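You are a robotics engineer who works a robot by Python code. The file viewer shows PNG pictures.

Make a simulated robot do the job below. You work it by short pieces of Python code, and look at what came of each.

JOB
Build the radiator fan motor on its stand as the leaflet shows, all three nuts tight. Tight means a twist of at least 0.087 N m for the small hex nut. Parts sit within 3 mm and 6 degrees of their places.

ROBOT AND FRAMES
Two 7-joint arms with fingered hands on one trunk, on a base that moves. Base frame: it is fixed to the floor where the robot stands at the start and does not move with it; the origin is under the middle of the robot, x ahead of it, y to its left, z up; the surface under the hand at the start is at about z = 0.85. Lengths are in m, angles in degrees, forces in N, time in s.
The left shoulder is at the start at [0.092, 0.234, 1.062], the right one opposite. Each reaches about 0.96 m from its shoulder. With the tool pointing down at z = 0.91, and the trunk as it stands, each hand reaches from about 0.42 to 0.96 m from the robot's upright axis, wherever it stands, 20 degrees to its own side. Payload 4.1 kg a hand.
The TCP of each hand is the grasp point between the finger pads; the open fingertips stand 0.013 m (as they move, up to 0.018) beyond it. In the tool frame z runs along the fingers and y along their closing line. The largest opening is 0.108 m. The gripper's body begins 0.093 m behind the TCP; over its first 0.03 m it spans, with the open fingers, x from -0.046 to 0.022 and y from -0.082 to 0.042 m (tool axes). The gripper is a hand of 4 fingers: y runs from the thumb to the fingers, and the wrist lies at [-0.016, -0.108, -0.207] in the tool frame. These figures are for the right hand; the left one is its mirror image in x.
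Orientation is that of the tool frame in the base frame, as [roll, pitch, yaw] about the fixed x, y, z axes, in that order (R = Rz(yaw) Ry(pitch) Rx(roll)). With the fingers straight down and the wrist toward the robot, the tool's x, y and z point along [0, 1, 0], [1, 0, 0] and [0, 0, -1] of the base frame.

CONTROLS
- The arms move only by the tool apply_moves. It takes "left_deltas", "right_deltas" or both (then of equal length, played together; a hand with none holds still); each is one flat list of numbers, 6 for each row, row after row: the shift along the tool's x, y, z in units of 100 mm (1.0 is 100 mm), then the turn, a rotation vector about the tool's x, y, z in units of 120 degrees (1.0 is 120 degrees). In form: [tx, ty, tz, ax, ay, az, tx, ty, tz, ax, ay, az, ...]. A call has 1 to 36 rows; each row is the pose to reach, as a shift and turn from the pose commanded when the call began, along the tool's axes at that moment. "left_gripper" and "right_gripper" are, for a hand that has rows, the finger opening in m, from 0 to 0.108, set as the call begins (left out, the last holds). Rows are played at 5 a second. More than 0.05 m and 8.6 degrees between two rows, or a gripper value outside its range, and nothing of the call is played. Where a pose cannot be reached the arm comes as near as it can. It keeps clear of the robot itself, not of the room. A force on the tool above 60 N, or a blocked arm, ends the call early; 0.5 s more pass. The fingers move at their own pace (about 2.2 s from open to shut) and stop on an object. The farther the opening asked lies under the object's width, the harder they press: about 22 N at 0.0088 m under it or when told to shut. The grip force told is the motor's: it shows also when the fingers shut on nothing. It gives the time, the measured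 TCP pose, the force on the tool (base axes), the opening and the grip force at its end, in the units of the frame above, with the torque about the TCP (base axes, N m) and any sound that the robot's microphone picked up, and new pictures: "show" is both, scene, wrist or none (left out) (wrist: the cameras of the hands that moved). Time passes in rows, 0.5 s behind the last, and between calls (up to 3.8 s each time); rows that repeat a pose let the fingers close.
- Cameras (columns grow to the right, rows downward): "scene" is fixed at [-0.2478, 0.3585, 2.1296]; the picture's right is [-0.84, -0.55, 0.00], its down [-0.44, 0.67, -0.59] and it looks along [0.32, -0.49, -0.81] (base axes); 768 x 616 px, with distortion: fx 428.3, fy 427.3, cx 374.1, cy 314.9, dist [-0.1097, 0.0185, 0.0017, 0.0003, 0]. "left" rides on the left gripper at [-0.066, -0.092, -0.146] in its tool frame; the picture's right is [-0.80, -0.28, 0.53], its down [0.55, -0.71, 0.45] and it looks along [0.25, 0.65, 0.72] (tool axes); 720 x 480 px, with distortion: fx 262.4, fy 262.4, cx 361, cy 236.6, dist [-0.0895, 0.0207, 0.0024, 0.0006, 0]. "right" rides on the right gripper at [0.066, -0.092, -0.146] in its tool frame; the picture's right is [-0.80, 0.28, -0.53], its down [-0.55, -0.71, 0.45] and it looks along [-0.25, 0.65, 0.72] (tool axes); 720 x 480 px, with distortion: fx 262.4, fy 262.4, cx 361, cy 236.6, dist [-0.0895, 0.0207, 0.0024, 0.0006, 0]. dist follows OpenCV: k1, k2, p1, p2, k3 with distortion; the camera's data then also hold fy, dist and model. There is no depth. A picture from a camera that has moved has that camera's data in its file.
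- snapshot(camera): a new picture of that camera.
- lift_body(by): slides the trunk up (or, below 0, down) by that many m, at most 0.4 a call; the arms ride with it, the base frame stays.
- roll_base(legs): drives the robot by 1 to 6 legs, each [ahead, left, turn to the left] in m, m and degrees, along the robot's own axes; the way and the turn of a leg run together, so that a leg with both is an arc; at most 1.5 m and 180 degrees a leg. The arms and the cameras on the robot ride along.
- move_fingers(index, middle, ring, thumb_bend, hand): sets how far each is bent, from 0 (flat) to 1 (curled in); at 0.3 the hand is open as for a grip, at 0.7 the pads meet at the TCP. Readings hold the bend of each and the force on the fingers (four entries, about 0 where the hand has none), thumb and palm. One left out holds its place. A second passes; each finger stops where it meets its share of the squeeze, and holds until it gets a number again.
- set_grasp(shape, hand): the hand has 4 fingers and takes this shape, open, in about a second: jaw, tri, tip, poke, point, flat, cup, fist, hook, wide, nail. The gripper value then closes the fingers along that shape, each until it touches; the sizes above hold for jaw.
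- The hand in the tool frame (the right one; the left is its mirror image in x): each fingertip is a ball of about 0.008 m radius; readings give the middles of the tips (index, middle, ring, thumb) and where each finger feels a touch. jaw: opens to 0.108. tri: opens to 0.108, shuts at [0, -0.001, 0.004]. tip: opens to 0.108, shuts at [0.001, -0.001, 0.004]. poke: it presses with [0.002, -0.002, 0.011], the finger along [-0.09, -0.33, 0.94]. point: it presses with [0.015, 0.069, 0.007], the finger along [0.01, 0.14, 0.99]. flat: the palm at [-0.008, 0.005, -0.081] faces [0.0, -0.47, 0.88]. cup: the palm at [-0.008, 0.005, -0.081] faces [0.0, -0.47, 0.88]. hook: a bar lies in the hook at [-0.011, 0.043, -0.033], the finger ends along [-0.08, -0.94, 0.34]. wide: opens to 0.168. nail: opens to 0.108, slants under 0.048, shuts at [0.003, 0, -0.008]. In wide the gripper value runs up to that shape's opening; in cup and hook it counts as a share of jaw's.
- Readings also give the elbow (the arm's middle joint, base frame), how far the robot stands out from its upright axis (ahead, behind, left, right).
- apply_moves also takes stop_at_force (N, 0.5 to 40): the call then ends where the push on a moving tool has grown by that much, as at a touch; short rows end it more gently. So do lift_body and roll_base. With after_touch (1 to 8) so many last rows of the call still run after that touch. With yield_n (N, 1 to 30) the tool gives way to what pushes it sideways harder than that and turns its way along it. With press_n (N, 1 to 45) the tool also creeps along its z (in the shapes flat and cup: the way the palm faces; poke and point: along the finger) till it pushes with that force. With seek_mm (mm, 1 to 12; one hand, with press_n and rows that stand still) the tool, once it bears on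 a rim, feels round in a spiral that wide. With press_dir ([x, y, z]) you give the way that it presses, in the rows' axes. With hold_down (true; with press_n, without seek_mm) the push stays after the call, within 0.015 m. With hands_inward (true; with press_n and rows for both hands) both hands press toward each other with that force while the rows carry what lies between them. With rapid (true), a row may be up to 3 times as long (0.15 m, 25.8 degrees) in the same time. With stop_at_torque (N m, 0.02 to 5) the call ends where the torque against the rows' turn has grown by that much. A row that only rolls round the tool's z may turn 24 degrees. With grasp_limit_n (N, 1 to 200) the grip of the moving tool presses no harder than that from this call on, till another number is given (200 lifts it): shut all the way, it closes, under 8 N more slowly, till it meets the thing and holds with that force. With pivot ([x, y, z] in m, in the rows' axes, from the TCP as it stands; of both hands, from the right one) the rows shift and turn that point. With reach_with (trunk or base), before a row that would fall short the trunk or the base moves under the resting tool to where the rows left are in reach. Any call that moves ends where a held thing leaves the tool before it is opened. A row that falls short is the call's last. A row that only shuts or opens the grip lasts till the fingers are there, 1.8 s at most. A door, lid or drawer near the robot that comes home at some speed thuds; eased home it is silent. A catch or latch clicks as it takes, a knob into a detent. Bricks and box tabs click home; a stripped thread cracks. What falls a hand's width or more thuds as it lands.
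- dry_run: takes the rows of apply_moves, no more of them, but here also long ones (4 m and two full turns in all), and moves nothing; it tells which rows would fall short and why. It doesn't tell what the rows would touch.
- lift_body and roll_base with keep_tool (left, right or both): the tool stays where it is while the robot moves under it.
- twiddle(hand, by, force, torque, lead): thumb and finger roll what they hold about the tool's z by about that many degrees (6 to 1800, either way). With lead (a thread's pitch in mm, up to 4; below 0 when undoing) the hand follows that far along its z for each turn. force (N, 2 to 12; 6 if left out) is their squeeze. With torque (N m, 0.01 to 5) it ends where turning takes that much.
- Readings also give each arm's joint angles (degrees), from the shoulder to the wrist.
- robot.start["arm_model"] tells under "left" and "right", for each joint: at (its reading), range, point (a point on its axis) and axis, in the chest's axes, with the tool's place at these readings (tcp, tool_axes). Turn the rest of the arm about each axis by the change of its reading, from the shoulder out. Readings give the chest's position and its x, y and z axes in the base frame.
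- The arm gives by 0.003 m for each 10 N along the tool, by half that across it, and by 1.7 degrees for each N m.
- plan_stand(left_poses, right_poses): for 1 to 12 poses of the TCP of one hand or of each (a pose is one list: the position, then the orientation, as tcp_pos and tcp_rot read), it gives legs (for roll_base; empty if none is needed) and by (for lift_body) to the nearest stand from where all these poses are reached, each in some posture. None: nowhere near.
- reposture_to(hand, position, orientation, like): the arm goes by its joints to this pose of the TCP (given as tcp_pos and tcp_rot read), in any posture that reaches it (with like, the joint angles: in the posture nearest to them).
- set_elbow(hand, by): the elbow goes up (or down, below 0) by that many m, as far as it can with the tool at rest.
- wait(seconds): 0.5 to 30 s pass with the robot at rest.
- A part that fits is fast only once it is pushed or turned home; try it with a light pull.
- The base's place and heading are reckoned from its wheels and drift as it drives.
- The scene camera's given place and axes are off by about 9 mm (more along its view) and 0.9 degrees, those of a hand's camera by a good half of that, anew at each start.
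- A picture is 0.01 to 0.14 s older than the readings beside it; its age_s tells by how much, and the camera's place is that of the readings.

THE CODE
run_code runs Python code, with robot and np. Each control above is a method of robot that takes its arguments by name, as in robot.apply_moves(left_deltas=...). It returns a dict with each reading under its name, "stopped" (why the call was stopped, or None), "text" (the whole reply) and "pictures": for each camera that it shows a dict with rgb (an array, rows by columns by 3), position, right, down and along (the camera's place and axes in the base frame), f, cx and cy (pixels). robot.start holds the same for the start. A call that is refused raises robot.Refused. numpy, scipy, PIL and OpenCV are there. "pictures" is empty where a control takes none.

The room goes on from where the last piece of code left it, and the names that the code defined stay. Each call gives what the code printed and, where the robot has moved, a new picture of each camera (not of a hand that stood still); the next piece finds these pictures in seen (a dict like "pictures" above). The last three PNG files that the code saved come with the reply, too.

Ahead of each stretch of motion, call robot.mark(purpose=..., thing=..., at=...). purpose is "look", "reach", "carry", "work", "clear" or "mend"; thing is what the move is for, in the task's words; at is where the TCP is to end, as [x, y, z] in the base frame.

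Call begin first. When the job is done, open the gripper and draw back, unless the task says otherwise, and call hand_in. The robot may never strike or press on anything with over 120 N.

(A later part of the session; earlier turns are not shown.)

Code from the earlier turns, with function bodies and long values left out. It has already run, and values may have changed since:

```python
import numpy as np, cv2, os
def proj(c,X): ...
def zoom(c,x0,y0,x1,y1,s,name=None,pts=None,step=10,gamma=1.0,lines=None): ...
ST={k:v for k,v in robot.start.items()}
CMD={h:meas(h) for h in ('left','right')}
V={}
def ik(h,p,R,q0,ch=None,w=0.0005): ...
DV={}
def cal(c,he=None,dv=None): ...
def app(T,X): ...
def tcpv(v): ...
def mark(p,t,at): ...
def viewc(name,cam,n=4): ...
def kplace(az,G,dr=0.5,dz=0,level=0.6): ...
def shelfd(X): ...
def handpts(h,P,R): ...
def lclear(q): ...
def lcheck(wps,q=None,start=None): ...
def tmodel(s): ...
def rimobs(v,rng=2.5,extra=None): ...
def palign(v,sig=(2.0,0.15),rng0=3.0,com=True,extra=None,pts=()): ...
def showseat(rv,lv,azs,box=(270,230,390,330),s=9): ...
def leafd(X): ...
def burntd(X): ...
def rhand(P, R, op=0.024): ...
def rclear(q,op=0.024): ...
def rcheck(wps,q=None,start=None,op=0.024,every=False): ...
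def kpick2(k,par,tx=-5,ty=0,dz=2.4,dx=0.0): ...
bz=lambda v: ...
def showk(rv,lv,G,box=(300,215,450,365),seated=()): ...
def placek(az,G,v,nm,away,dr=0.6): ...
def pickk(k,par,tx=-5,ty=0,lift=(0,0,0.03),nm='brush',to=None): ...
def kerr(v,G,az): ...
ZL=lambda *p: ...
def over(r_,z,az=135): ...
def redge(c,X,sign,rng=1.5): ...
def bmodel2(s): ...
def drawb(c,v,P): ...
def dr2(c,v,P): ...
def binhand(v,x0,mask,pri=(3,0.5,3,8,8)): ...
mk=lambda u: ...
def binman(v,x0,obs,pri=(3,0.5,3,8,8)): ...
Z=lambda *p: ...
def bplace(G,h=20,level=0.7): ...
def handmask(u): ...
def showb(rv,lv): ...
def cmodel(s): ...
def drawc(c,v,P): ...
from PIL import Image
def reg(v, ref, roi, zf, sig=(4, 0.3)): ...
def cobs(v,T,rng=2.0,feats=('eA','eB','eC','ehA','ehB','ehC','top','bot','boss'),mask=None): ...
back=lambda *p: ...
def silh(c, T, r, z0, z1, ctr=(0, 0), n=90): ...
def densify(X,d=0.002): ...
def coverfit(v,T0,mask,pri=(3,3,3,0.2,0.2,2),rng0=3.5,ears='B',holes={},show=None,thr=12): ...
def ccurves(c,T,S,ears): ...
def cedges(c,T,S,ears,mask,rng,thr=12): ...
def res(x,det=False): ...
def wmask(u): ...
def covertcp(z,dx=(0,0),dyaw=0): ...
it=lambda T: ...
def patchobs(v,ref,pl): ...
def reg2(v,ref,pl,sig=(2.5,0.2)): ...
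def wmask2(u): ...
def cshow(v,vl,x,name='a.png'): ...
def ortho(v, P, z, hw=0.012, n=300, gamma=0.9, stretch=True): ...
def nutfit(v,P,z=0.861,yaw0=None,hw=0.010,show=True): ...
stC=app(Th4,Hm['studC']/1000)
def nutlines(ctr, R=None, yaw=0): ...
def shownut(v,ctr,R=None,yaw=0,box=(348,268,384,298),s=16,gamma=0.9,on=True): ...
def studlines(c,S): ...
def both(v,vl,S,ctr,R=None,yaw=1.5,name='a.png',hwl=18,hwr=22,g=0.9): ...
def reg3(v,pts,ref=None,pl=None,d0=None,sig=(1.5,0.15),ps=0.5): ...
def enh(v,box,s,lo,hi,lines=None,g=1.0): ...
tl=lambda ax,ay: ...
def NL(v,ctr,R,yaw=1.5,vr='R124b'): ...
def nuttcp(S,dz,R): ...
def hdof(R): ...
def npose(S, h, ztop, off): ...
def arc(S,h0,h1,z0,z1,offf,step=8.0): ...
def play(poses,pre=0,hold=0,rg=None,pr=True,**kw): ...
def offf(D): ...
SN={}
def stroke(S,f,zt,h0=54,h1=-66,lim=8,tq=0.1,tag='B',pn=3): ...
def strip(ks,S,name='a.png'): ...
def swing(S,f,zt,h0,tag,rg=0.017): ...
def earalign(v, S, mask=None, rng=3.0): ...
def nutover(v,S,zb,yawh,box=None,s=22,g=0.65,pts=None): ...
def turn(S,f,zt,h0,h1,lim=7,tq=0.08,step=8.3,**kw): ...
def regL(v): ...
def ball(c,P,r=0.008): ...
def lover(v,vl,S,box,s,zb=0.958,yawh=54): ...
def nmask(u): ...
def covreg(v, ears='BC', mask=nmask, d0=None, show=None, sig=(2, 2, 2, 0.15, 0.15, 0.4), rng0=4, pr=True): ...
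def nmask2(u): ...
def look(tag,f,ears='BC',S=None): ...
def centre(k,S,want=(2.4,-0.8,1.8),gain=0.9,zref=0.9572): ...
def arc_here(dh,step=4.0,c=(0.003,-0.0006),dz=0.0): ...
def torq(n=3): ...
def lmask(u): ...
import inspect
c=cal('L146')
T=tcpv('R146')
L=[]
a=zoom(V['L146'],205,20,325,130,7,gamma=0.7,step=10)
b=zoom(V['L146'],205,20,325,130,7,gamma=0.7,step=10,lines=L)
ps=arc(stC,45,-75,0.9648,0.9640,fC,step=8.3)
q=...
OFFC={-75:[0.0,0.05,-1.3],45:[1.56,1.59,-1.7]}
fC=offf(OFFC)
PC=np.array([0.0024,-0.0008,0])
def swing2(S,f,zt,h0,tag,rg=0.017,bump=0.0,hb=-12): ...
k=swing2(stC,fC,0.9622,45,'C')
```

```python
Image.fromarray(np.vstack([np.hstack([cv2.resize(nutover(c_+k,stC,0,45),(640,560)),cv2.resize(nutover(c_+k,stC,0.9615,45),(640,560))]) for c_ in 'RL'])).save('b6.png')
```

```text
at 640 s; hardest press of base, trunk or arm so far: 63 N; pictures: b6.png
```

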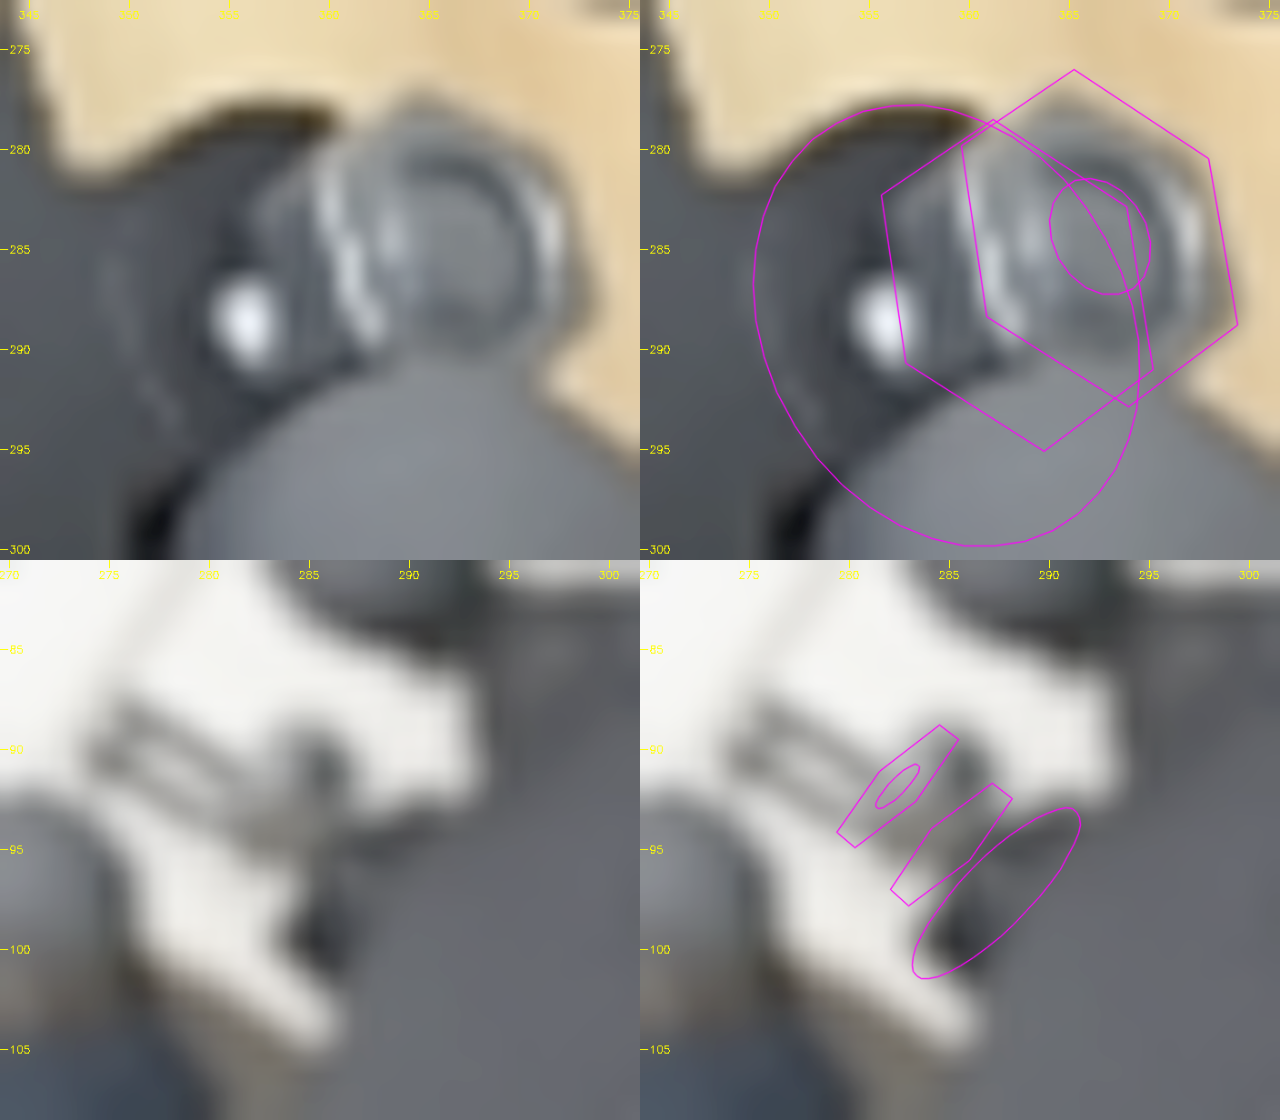

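```python
zt=0.9622
for i in range(2):
    r=turn(stC,fC,zt,45,-75,lim=6)
    if r['stopped']: break
    zt-=0.00033
    k=swing2(stC,fC,zt,45,'C')
    covreg('R'+k,ears='AB',d0=DV['R'+k])
strip(SN['C'][1:],stC,'b7.png')
```

```text
t 641.2 hd 44.9 z 0.9644 op 0.0033 g 5.7 F [-0.16, -0.3, 1.27] T [0.0, -0.01, 0.01] tips [[3.2, 9.3, -6.7], [2.2, -11.2, -8.8]] touch [[-0.1, 4.8, -1.3], [0.0, -4.6, -2.1]]  
t 645.1 hd -75.0 z 0.9634 op 0.0034 g 6.0 F [-0.3, -0.2, 2.1] T [-0.02, 0.01, 0.0] tips [[3.2, 9.3, -6.7], [2.6, -9.4, -9.5]] touch [[0.5, 5.1, -1.0], [0.4, -5.3, -0.8]]  
t 650.2 hd 44.9 z 0.9645 op 0.0168 g 0.1 F [0.1, -0.2, 0.2] T [-0.03, -0.01, 0.04] tips [[1.8, 17.2, -6.7], [0.6, -17.5, -9.1]] touch []  
n102 0.11/0.20; n27 0.13/0.16; n46 -0.38/0.53; n36 -0.03/0.17; 
 RC2 [ 1.7   1.41 -1.87 -0.03 -0.19  0.23] sd z 0.15 true z 0.9617 meas 0.9645 ear top in tool [[2.6, -0.8, 4.5]]
t 651.7 hd 44.9 z 0.9638 op 0.0014 g 5.9 F [-0.18, -0.36, 1.22] T [0.0, 0.01, -0.02] tips [[3.3, 8.6, -6.7], [2.4, -9.9, -8.2]] touch [[0.6, 4.7, -1.4], [0.4, -4.4, -0.7]]  
t 655.5 hd -74.9 z 0.9643 op 0.0031 g 5.8 F [-1.1, -1.6, 1.7] T [-0.05, 0.0, 0.01] tips [[3.3, 8.6, -6.7], [2.4, -10.5, -9.0]] touch [[1.3, 6.2, -1.0], [1.2, -4.3, -0.5]]  
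t 660.3 hd 45.1 z 0.9638 op 0.0179 g 0.0 F [-0.1, 0.7, 1.0] T [-0.03, 0.01, 0.02] tips [[2.2, 17.2, -8.1], [1.1, -17.3, -8.8]] touch []  
n105 0.12/0.17; n27 0.27/0.26; n46 -0.18/0.52; n39 -0.01/0.35; 
 RC3 [ 2.89  1.35 -2.06 -0.05 -0.16  0.43] sd z 0.15 true z 0.9612 meas 0.9638 ear top in tool [[3.5, -1.5, 4.0]]
at 660 s; hardest press of base, trunk or arm so far: 63 N; pictures: scene, b7.png
```

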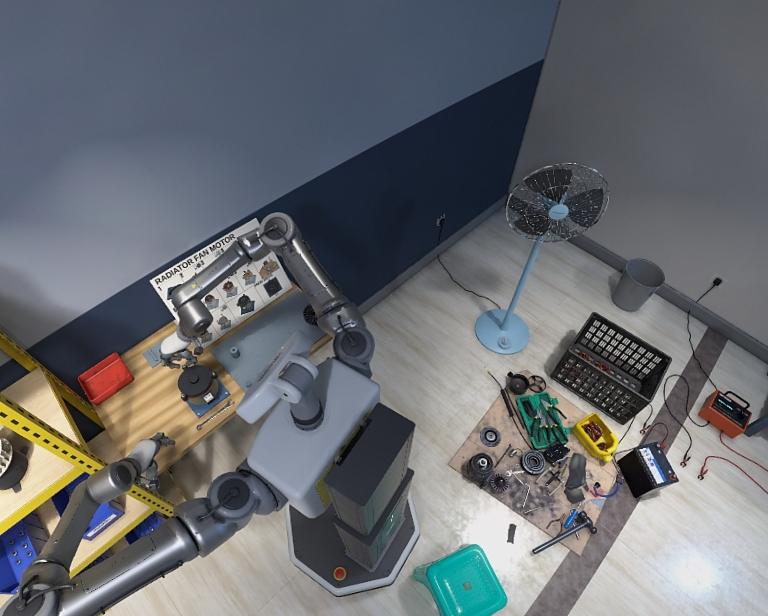

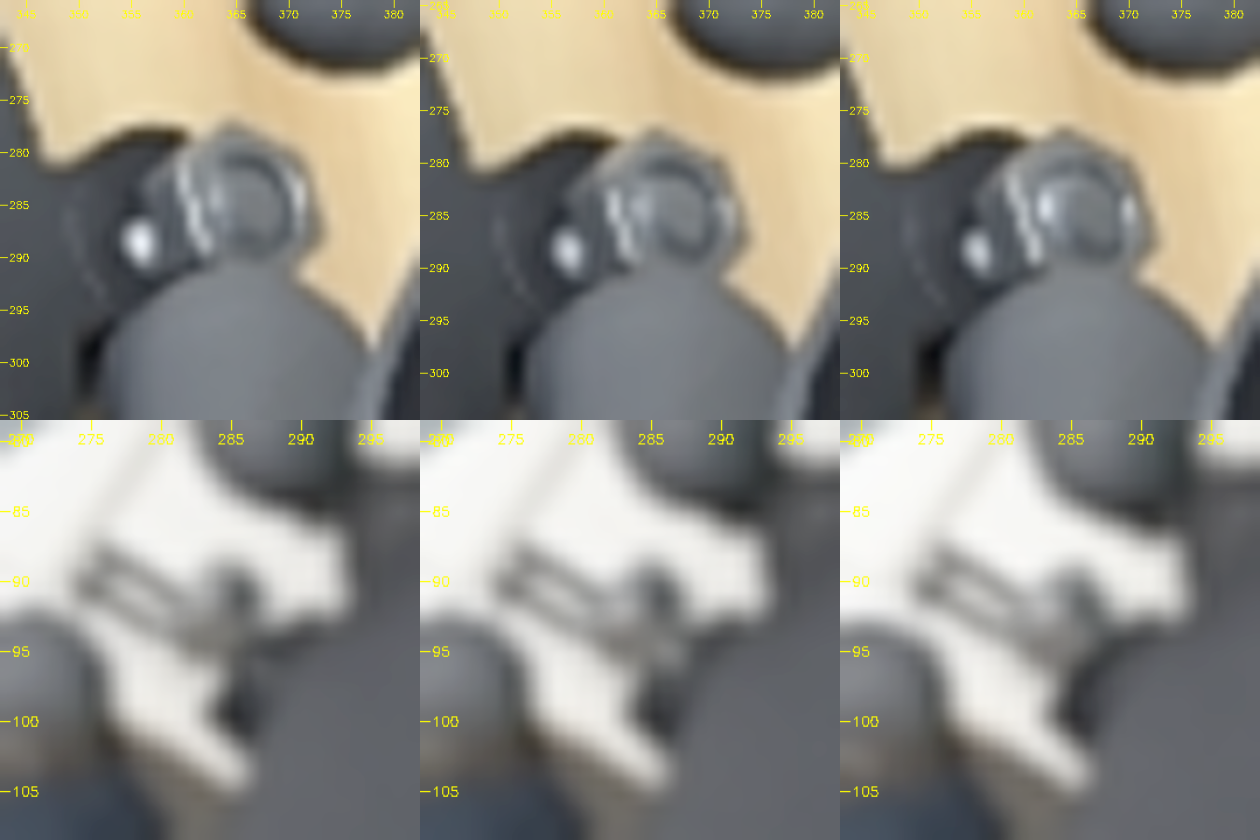

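```python
OFFC={-75:[0.2,0.2,-1.4],45:[2.15,1.45,-1.85]};fC=offf(OFFC)
for i in range(4):
    r=turn(stC,fC,zt,45,-75,lim=6)
    if r['stopped']: break
    zt-=0.00033
    k=swing2(stC,fC,zt,45,'C',bump=0.001)
    covreg('R'+k,ears='AB',d0=DV['R'+k])
print(zt)
strip(SN['C'][-4:],stC,'b8.png')
```

```text
t 662.0 hd 44.9 z 0.9637 op 0.0039 g 4.8 F [-0.25, -0.68, 1.12] T [-0.01, 0.01, 0.03] tips [[3.9, 9.0, -7.6], [2.4, -11.1, -8.6]] touch [[0.9, 4.3, -1.0], [2.1, -6.5, -1.7]]  
t 665.8 hd -74.9 z 0.9650 op 0.0029 g 6.4 F [1.4, -3.1, 4.8] T [0.0, 0.03, 0.0] tips [[2.4, 9.9, -6.8], [2.5, -9.6, -8.7]] touch [[1.6, 6.0, -1.4], [0.8, -3.9, -0.8]]  
t 671.6 hd 45.1 z 0.9639 op 0.0162 g 0.0 F [-1.4, -0.8, 0.9] T [-0.02, 0.03, 0.02] tips [[3.1, 16.7, -7.1], [0.3, -16.6, -8.8]] touch []  
n102 0.12/0.27; n27 0.21/0.19; n47 -0.19/0.53; n37 -0.10/0.18; 
 RC4 [ 2.2   2.52 -0.93 -0.07 -0.2   0.67] sd z 0.15 true z 0.9621 meas 0.9639 ear top in tool [[1.7, -1.6, 4.9]]
t 673.1 hd 44.8 z 0.9639 op 0.0033 g 6.2 F [-0.01, -0.59, 1.18] T [0.01, 0.04, 0.0] tips [[2.9, 8.7, -6.7], [1.1, -11.0, -8.9]] touch [[0.7, 5.2, -1.0], [0.8, -5.3, -0.5]]  
t 677.0 hd -75.1 z 0.9641 op 0.0030 g 6.0 F [0.8, -0.7, 2.3] T [-0.01, 0.01, -0.01] tips [[2.9, 8.7, -6.7], [1.7, -10.1, -9.3]] touch [[0.9, 5.6, -1.2], [1.1, -4.3, -1.1]]  
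t 682.0 hd 45.2 z 0.9627 op 0.0173 g 0.0 F [0.8, 0.4, -0.6] T [0.04, -0.02, 0.02] tips [[2.1, 16.7, -6.9], [1.1, -16.6, -9.3]] touch []  
n104 0.11/0.24; n31 0.28/0.44; n49 -0.28/0.64; n38 -0.05/0.20; 
 RC5 [ 2.22  1.88 -0.72 -0.04 -0.2   0.43] sd z 0.15 true z 0.9620 meas 0.9627 ear top in tool [[2.2, -1.2, 4.8]]
t 683.6 hd 45.0 z 0.9630 op 0.0022 g 6.3 F [-0.15, -0.22, 1.2] T [0.02, 0.01, -0.02] tips [[2.9, 9.5, -6.8], [1.3, -9.6, -9.1]] touch [[0.2, 5.2, -0.6], [-0.7, -5.3, -0.2]]  
t 687.5 hd -75.2 z 0.9626 op 0.0026 g 6.6 F [1.2, -1.9, 5.0] T [0.0, 0.0, 0.0] tips [[2.9, 9.5, -6.8], [1.3, -9.6, -9.1]] touch [[-0.3, 4.6, -1.0], [1.2, -4.6, -1.4]]  
t 693.2 hd 45.2 z 0.9630 op 0.0162 g 0.1 F [0.4, -0.8, -0.7] T [-0.01, -0.02, -0.02] tips [[1.9, 15.7, -6.7], [0.9, -17.1, -8.8]] touch []  
n101 0.14/0.21; n28 0.22/0.29; n46 -0.19/0.54; n38 -0.09/0.21; 
 RC6 [ 2.38  2.47 -2.15 -0.1  -0.24  0.76] sd z 0.15 true z 0.9602 meas 0.9630 ear top in tool [[1.9, -1.7, 3.0]]
t 694.7 hd 45.0 z 0.9630 op 0.0002 g 5.6 F [-0.55, -0.69, 0.88] T [-0.05, 0.02, -0.01] tips [[3.4, 8.1, -7.4], [2.2, -11.4, -8.0]] touch [[-1.3, 4.9, -0.4], [0.1, -5.8, -1.0]]  
t 698.6 hd -74.9 z 0.9640 op 0.0000 g 6.5 F [0.4, -2.0, 6.7] T [-0.02, -0.01, 0.0] tips [[3.4, 8.1, -7.4], [2.1, -7.7, -9.2]] touch [[0.6, 5.6, 0.2], [2.9, -3.1, -2.2]]  
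t 704.4 hd 45.1 z 0.9623 op 0.0180 g 0.0 F [0.3, -0.3, -0.3] T [-0.01, 0.04, 0.01] tips [[1.9, 17.0, -7.8], [1.1, -16.8, -8.6]] touch []  
n100 0.16/0.18; n29 0.29/0.25; n46 -0.18/0.38; n38 -0.09/0.16; 
 RC7 [ 2.3   1.34 -1.57 -0.06 -0.24  0.17] sd z 0.15 true z 0.9605 meas 0.9623 ear top in tool [[2.6, -0.8, 3.3]]
0.9602199999999997
at 704 s; hardest press of base, trunk or arm so far: 63 N; pictures: scene, b8.png
```

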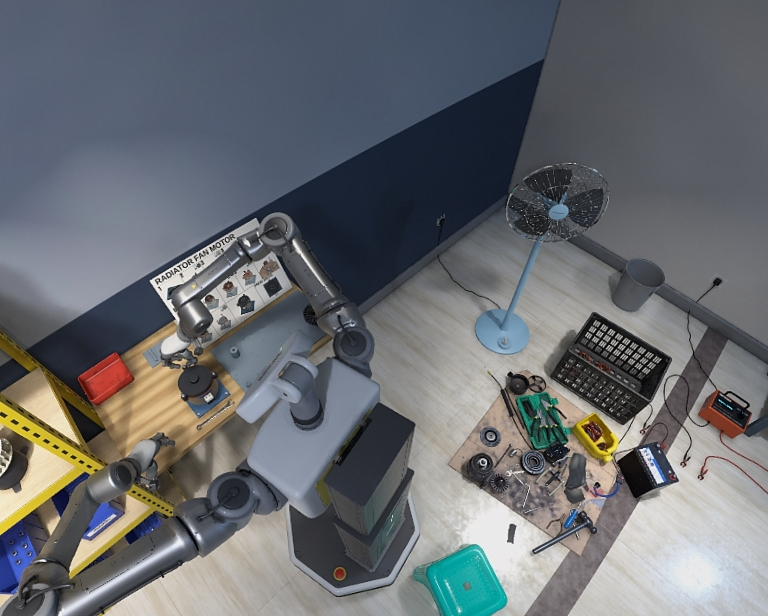

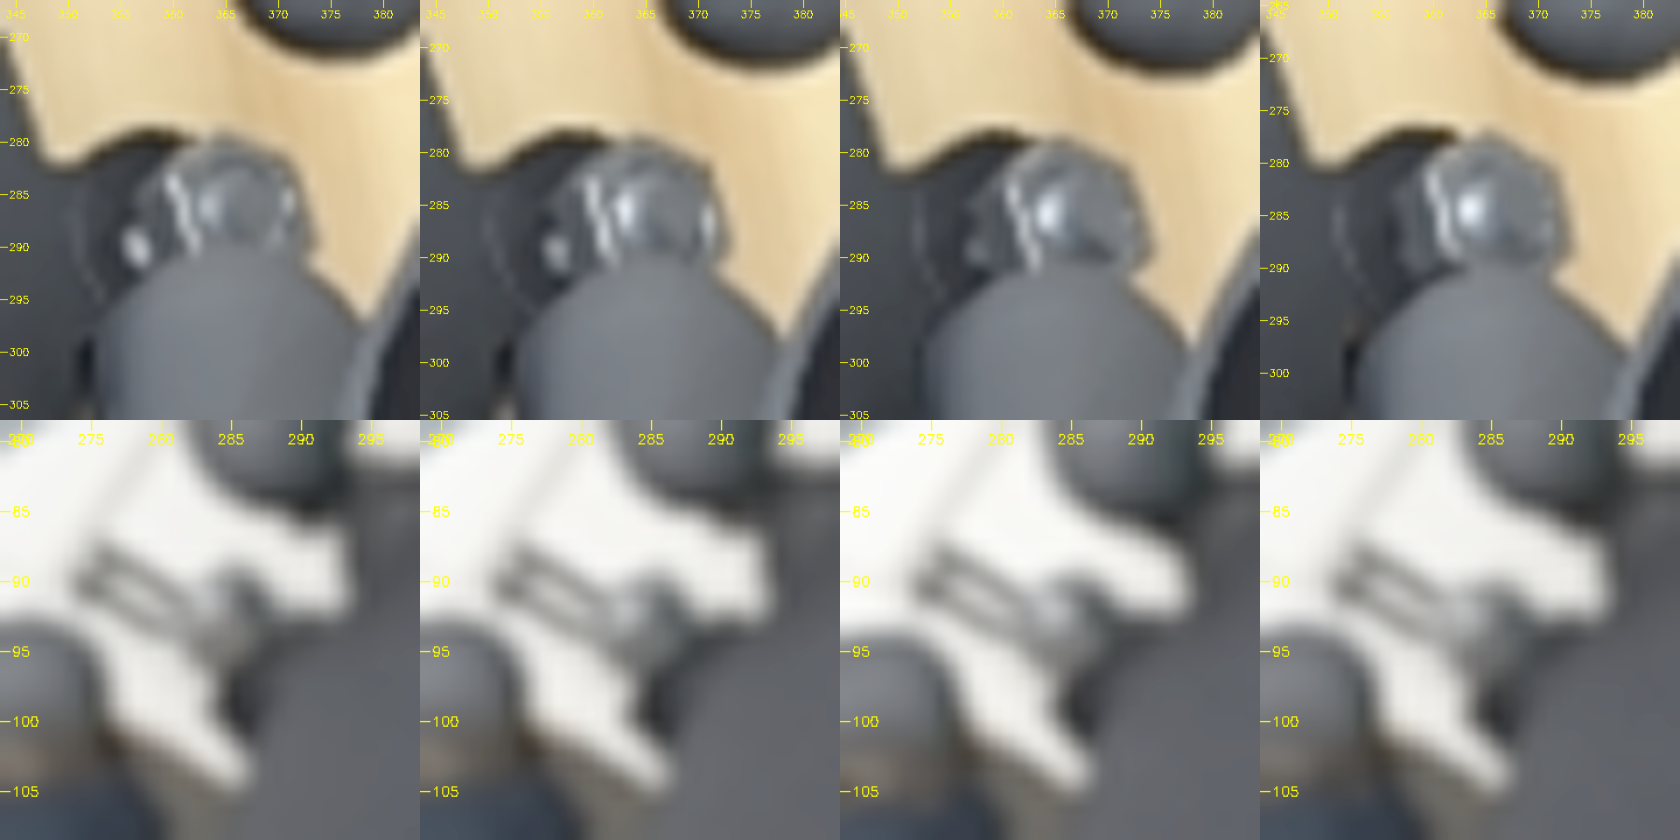

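```python
OFFC={-75:[0.2,0.6,-1.5],45:[2.2,1.8,-1.6]};fC=offf(OFFC)
for i in range(4):
    r=turn(stC,fC,zt,45,-75,lim=6)
    if r['stopped']: break
    zt=max(zt-0.00033,0.9588)
    k=swing2(stC,fC,zt,45,'C',bump=0.002)
    covreg('R'+k,ears='AB',d0=DV['R'+k])
print(zt)
strip(SN['C'][-4:],stC,'b9.png')
```

```text
t 706.0 hd 44.9 z 0.9622 op 0.0006 g 3.3 F [-0.02, -0.63, 0.54] T [0.02, 0.01, 0.03] tips [[2.4, 9.2, -7.7], [1.7, -10.7, -8.9]] touch [[-1.2, 5.0, -0.2], [-0.3, -4.7, 0.1]]  
t 709.9 hd -75.1 z 0.9639 op 0.0000 g 6.5 F [-1.2, -0.3, 7.3] T [0.01, -0.02, 0.03] tips [[2.9, 4.8, -7.5], [2.5, -7.9, -9.6]] touch [[4.5, 1.7, 0.1], [4.2, -3.3, -1.1]]  
t 715.5 hd 45.0 z 0.9615 op 0.0160 g 0.1 F [-0.2, -0.2, 0.1] T [-0.03, -0.01, 0.0] tips [[2.0, 16.1, -7.0], [1.2, -16.4, -9.4]] touch []  
n102 0.11/0.20; n27 -0.01/0.24; n32 -0.21/0.39; n38 -0.08/0.24; 
 RC8 [ 1.52  1.15 -1.95 -0.04 -0.23 -0.38] sd z 0.15 true z 0.9595 meas 0.9615 ear top in tool [[2.4, 0.1, 2.3]]
t 717.0 hd 44.7 z 0.9619 op 0.0010 g 3.0 F [0.12, -0.54, 0.51] T [-0.01, 0.03, 0.03] tips [[2.5, 9.3, -7.1], [1.2, -10.0, -8.0]] touch [[-1.2, 5.1, 0.4], [-0.7, -4.3, -1.2]]  
t 720.7 hd -74.9 z 0.9613 op 0.0010 g 6.0 F [-2.1, 0.7, 2.1] T [0.01, -0.02, 0.03] tips [[3.1, 8.1, -6.9], [2.2, -9.7, -8.9]] touch [[1.2, 5.3, 0.9], [3.3, -5.5, -0.4]]  
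t 725.8 hd 45.0 z 0.9615 op 0.0158 g 0.0 F [0.4, 0.2, -0.6] T [0.02, 0.02, -0.01] tips [[1.9, 15.8, -7.3], [1.6, -17.0, -7.7]] touch []  
n101 0.04/0.22; n27 -0.03/0.28; n34 -0.06/0.39; n37 -0.05/0.21; 
 RC9 [ 1.4   0.84 -1.3  -0.07 -0.12 -0.4 ] sd z 0.15 true z 0.9599 meas 0.9615 ear top in tool [[2.5, 0.4, 2.7]]
t 727.3 hd 44.8 z 0.9612 op 0.0010 g 2.9 F [0.22, -0.27, 0.64] T [0.02, -0.04, -0.01] tips [[2.3, 9.2, -6.6], [2.2, -10.2, -7.8]] touch [[0.6, 4.3, -0.5], [0.7, -5.1, -0.3]]  
t 731.0 hd -75.0 z 0.9606 op 0.0000 g 5.8 F [-2.0, -0.3, 2.5] T [0.0, -0.02, 0.0] tips [[2.3, 9.2, -6.6], [1.4, -8.9, -7.7]] touch [[1.2, 5.6, -0.5], [1.7, -4.9, 0.2]]  
t 736.1 hd 45.1 z 0.9602 op 0.0190 g 0.1 F [-1.4, -0.5, -0.3] T [-0.05, -0.04, -0.02] tips [[1.9, 17.1, -8.8], [0.6, -16.9, -8.8]] touch []  
n107 0.06/0.25; n29 -0.19/0.24; n39 0.03/0.40; n37 -0.09/0.26; 
 RC10 [ 1.53  0.57 -2.54 -0.12 -0.21 -0.14] sd z 0.16 true z 0.9583 meas 0.9602 ear top in tool [[2.8, 0.5, 1.1]]
t 737.8 hd 45.1 z 0.9609 op 0.0029 g 2.9 F [0.17, 0.01, 0.62] T [0.03, 0.01, -0.01] tips [[2.4, 9.0, -6.7], [1.7, -9.4, -9.5]] touch [[0.2, 5.9, 0.2], [0.8, -4.9, -1.6]]  
t 741.7 hd -75.0 z 0.9609 op 0.0000 g 5.8 F [-0.4, -0.8, 4.3] T [0.01, -0.03, 0.0] tips [[3.5, 7.5, -7.5], [1.9, -8.9, -8.8]] touch [[0.8, 5.4, 0.3], [2.2, -5.6, -0.2]]  
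t 747.1 hd 45.1 z 0.9591 op 0.0163 g 0.1 F [-0.2, -0.1, -0.8] T [-0.01, 0.0, 0.0] tips [[2.2, 17.0, -8.9], [1.0, -17.1, -7.9]] touch []  
n104 0.06/0.23; n29 -0.15/0.20; n40 0.02/0.35; n37 -0.10/0.23; 
 RC11 [ 1.29  0.48 -2.85 -0.08 -0.19 -0.31] sd z 0.16 true z 0.9576 meas 0.9591 ear top in tool [[2.7, 0.8, 0.4]]
0.9588999999999995
at 747 s; hardest press of base, trunk or arm so far: 63 N; pictures: scene, right, b9.png
```

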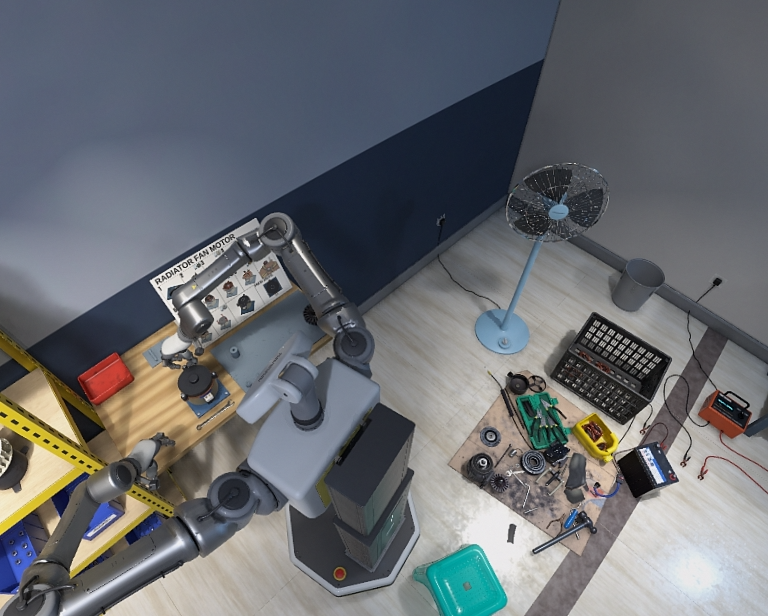

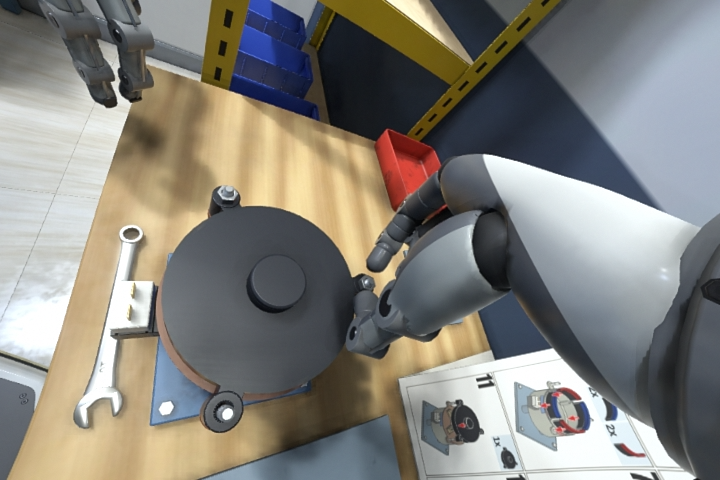

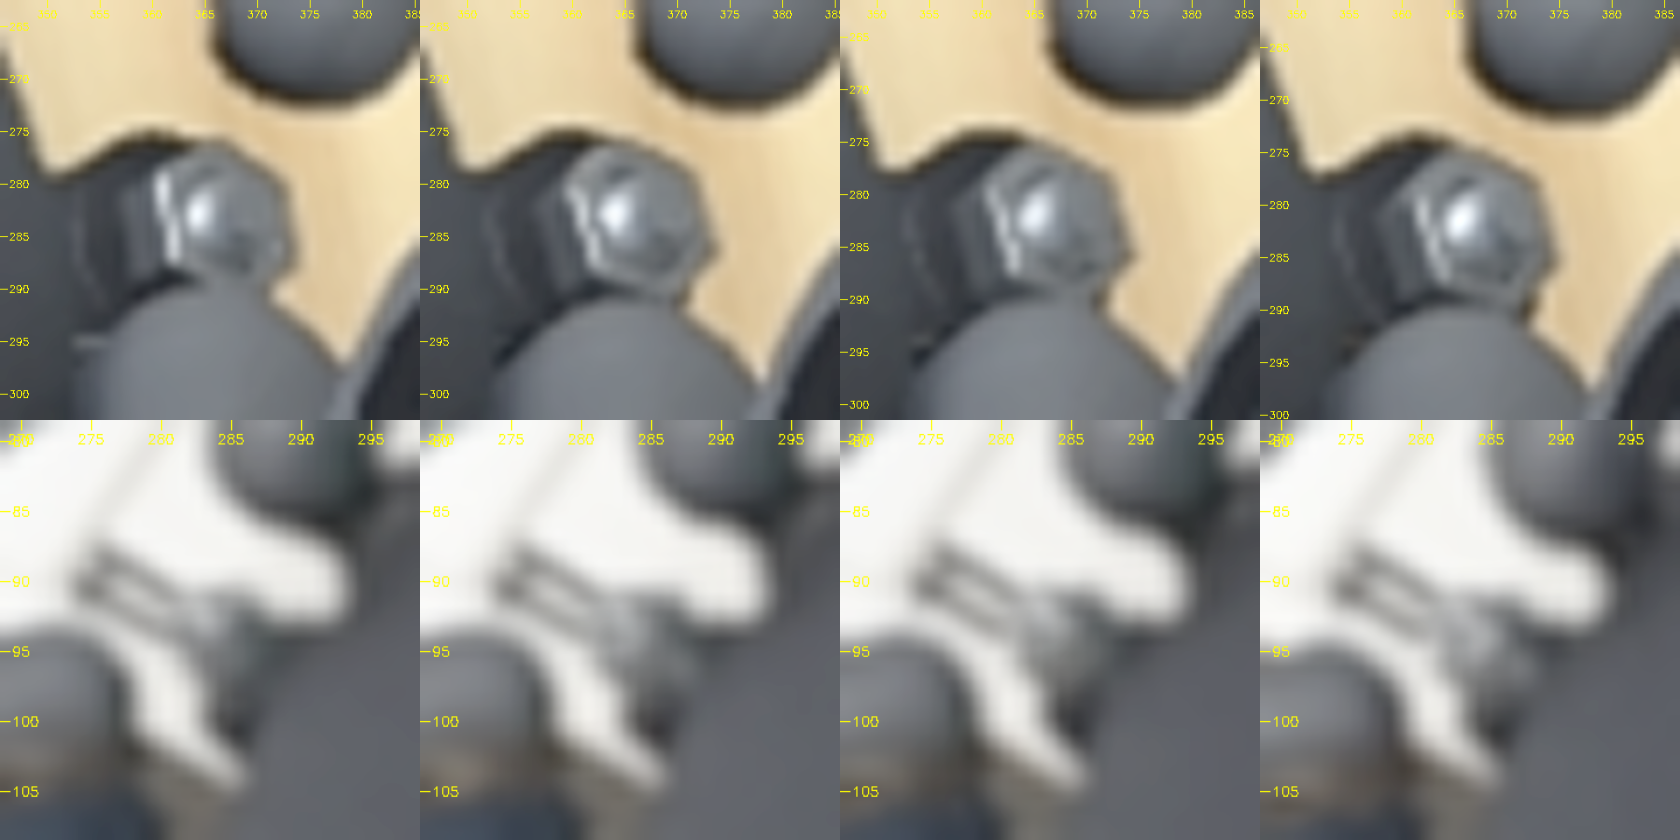

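```python
def nutz(v,S,yaw,zs=(0.9572,0.9582,0.9592)):
    return np.hstack([cv2.resize(nutover(v,S,z,yaw),(480,420)) for z in (0,)+tuple(zs)])
Image.fromarray(np.vstack([nutz('RC11',stC,45),nutz('RC1',stC,45,(0.9605,0.9615,0.9625)),nutz('RC7',stC,45,(0.9585,0.9595,0.9605))])).save('c1.png')
```

```text
at 747 s; hardest press of base, trunk or arm so far: 63 N; pictures: c1.png
```

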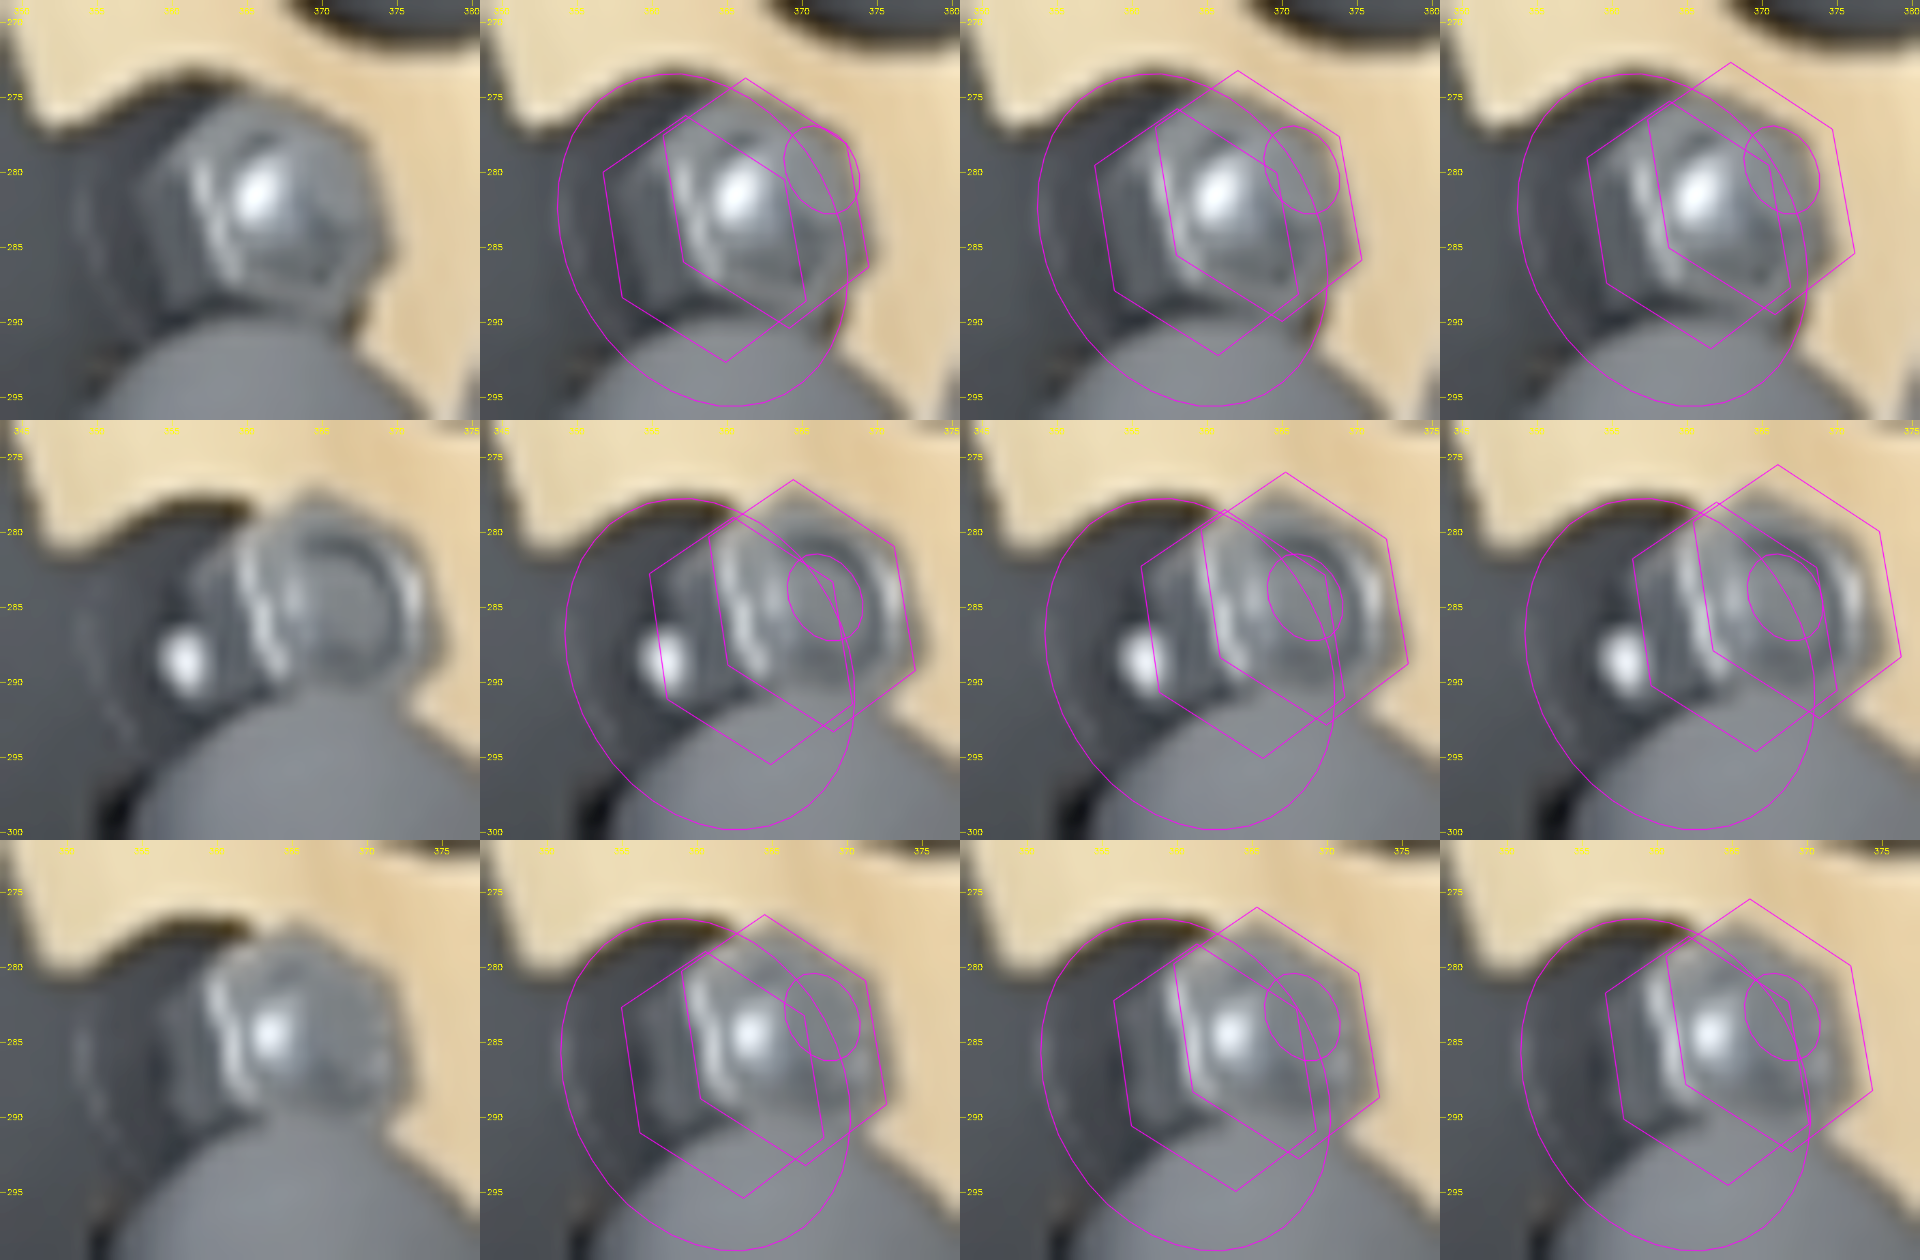

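```python
OFFC={-75:[0.2,0.3,-1.8],45:[1.45,0.7,-2.4]};fC=offf(OFFC)
def turn2(S,f,zt,h0,h1,lim=6,tq=0.08,step=8.3,**kw):
    play([npose(S,h0,zt,f(h0))],hold=1,rg=0,grasp_limit_n=lim)
    return play(arc(S,h0,h1,zt,zt,f,step=step),stop_at_torque=tq,**kw)
zt=0.9588
for i in range(2):
    r=turn2(stC,fC,zt,45,-75,lim=6)
    if r['stopped']: break
    zt=max(zt-0.00033,0.9585)
    k=swing2(stC,fC,zt,45,'C',bump=0.002)
    covreg('R'+k,ears='AB',d0=DV['R'+k])
print(zt)
Image.fromarray(np.vstack([nutz('R'+k_,stC,45,(0.9572,0.9577,0.9582)) for k_ in SN['C'][-2:]])).save('c2.png')
```

```text
t 748.0 hd 44.9 z 0.9618 op 0.0025 g 4.3 F [1.2, 0.2, 1.8] T [-0.02, 0.03, 0.0] tips [[2.5, 9.1, -7.3], [2.6, -11.0, -8.7]] touch [[2.3, 4.3, -1.5]]  
t 751.8 hd -75.0 z 0.9620 op 0.0002 g 5.7 F [1.7, 1.0, 4.5] T [0.02, 0.01, -0.02] tips [[2.8, 7.6, -8.0], [1.5, -8.4, -8.2]] touch [[0.5, 7.0, -1.6], [0.1, -5.1, -1.1]]  
t 757.0 hd 44.9 z 0.9611 op 0.0176 g 0.1 F [-0.1, 0.4, -0.5] T [0.01, -0.03, 0.02] tips [[2.4, 17.2, -7.2], [1.0, -16.5, -9.3]] touch []  
n105 0.12/0.20; n31 0.02/0.34; n36 -0.15/0.45; n38 -0.14/0.26; 
 RC12 [ 2.13  0.49 -1.55 -0.09 -0.2  -0.65] sd z 0.16 true z 0.9594 meas 0.9611 ear top in tool [[3.0, -1.2, 2.1]]
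t 758.7 hd 45.0 z 0.9612 op 0.0032 g 6.0 F [0.11, -0.15, 0.4] T [0.0, -0.01, 0.06] tips [[2.9, 7.4, -6.6], [2.4, -11.0, -9.0]] touch [[0.6, 3.9, -0.2], [1.9, -5.8, -1.5]]  
t 762.6 hd -74.9 z 0.9626 op 0.0005 g 5.9 F [1.5, -1.8, 3.2] T [0.02, 0.05, -0.02] tips [[4.4, 5.9, -8.2], [1.8, -8.3, -10.6]] touch [[1.8, 3.3, -2.5], [2.2, -3.0, -2.4]]  
t 767.6 hd 45.1 z 0.9604 op 0.0180 g 0.2 F [0.0, 0.0, 1.6] T [0.01, -0.02, 0.0] tips [[1.8, 17.6, -7.1], [2.1, -17.7, -8.2]] touch []  
n98 0.07/0.19; n28 -0.07/0.31; n39 -0.03/0.36; n37 -0.11/0.23; 
 RC13 [ 1.82  1.33 -2.06 -0.1  -0.2   0.48] sd z 0.15 true z 0.9588 meas 0.9604 ear top in tool [[2.2, -1.5, 1.6]]
0.9585
at 768 s; hardest press of base, trunk or arm so far: 63 N; pictures: scene, c2.png
```

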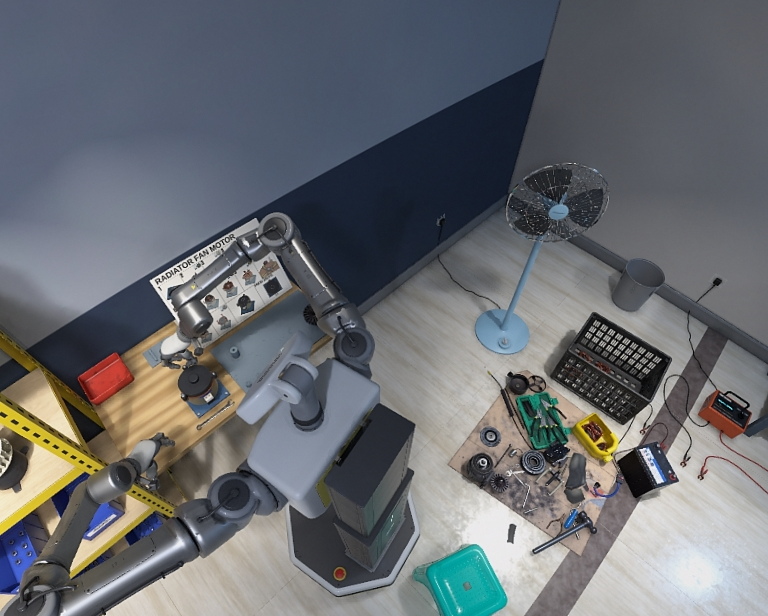

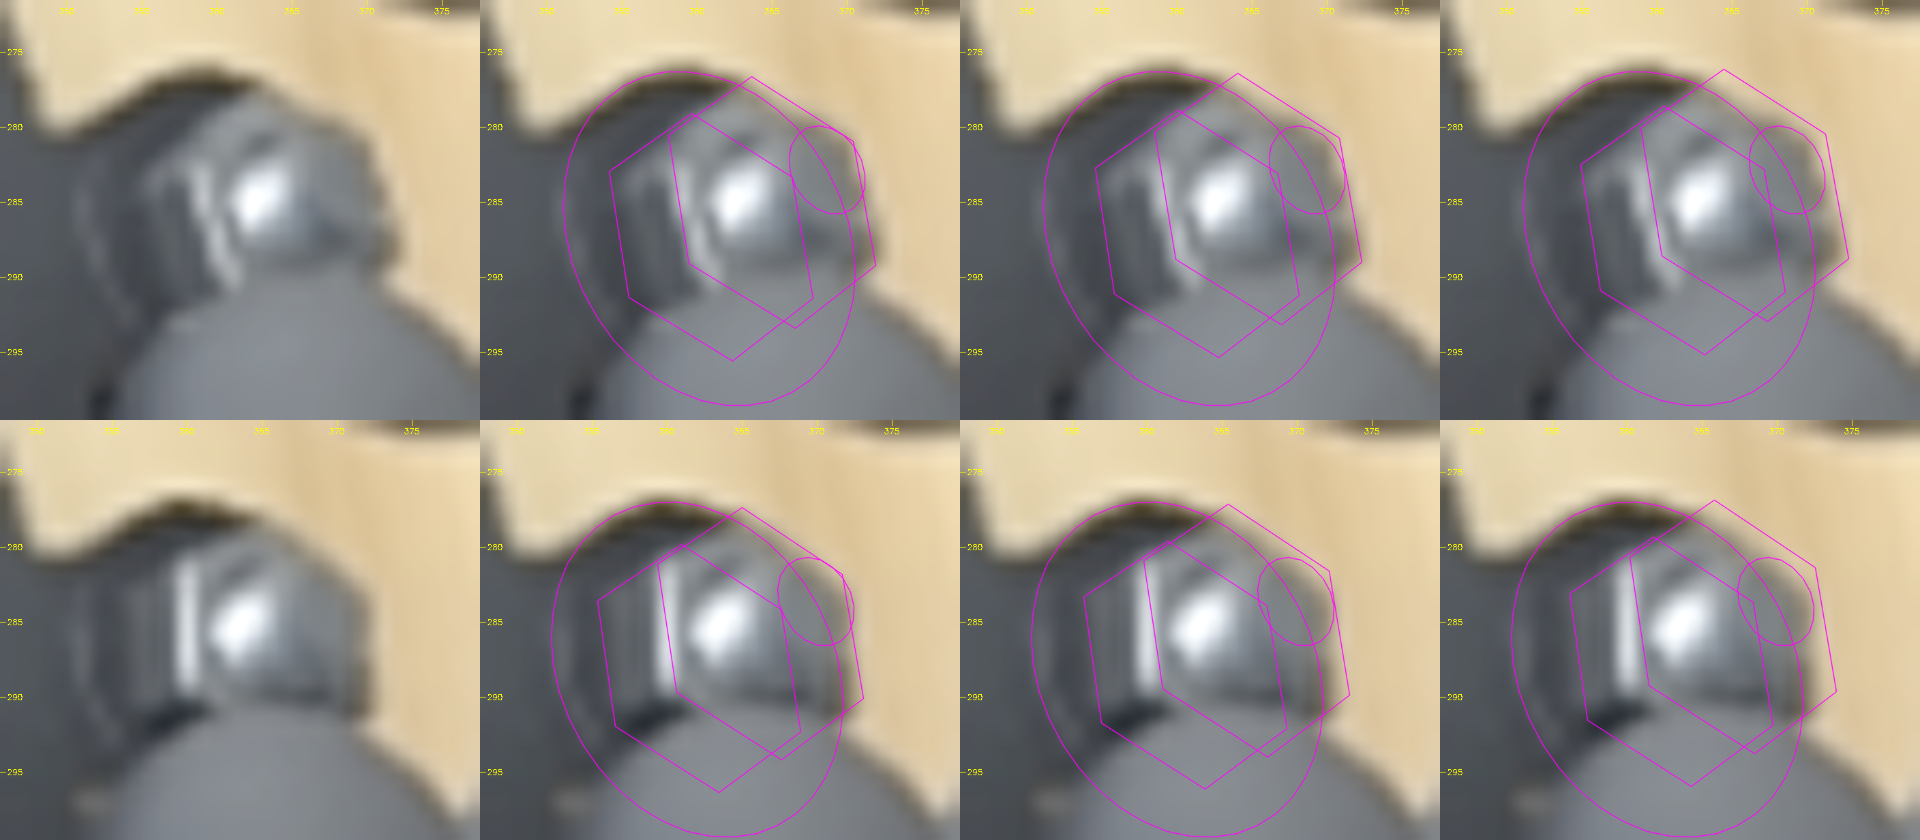

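```python
OFFC={-75:[0.2,0.3,-1.8],45:[1.8,1.0,-2.0]};fC=offf(OFFC)
play(arc(stC,45,35,0.9585,0.9583,fC,step=8.3))
r=turn2(stC,fC,0.9583,35,-25,lim=7)
r=play([npose(stC,-25,0.9595,fC(-25))],pre=1,hold=1,rg=0.019)
k=look('C',fC,ears='AB')
Image.fromarray(np.vstack([np.hstack([cv2.resize(nutover('R'+k_,stC,z,y),(480,420)) for z,y in ((0,0),(0.9572,35),(0.9572,15),(0.9572,55))]) for k_ in SN['C'][-2:]])).save('c3.png')
```

```text
t 768.5 hd 35.0 z 0.9604 op 0.0180 g 0.1 F [0.5, -0.5, 0.1] T [0.03, 0.05, 0.01] tips [[1.8, 17.6, -7.1], [2.1, -17.7, -8.2]] touch []  
t 770.1 hd 35.0 z 0.9593 op 0.0035 g 3.3 F [0.26, -0.26, 0.27] T [0.04, -0.03, 0.0] tips [[3.0, 7.9, -6.9], [1.5, -10.4, -9.2]] touch [[-0.1, 3.9, -0.6], [-0.8, -6.2, -0.2]]  
t 772.6 hd -25.0 z 0.9629 op 0.0000 g 7.3 F [1.9, -0.5, 2.9] T [0.03, 0.19, 0.01] tips [[4.3, 5.1, -8.2], [1.5, -7.1, -9.3]] touch [[0.9, 1.8, -1.8], [0.7, -3.7, -2.5]]  
t 774.1 hd -25.0 z 0.9600 op 0.0171 g 0.1 F [1.0, -0.6, -0.1] T [-0.05, -0.04, 0.01] tips [[2.4, 17.2, -6.7], [1.1, -18.6, -8.7]] touch []  
n48 0.06/0.20; n16 0.09/0.40; n34 -0.12/0.15; n50 -0.07/0.40; 
 RC14 [ 0.78  0.21 -2.87 -0.07 -0.11  0.3 ] sd z 0.16 true z 0.9585 meas 0.9600 ear top in tool [[2.8, -0.9, 1.3]]
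at 774 s; hardest press of base, trunk or arm so far: 63 N; pictures: scene, right, c3.png
```

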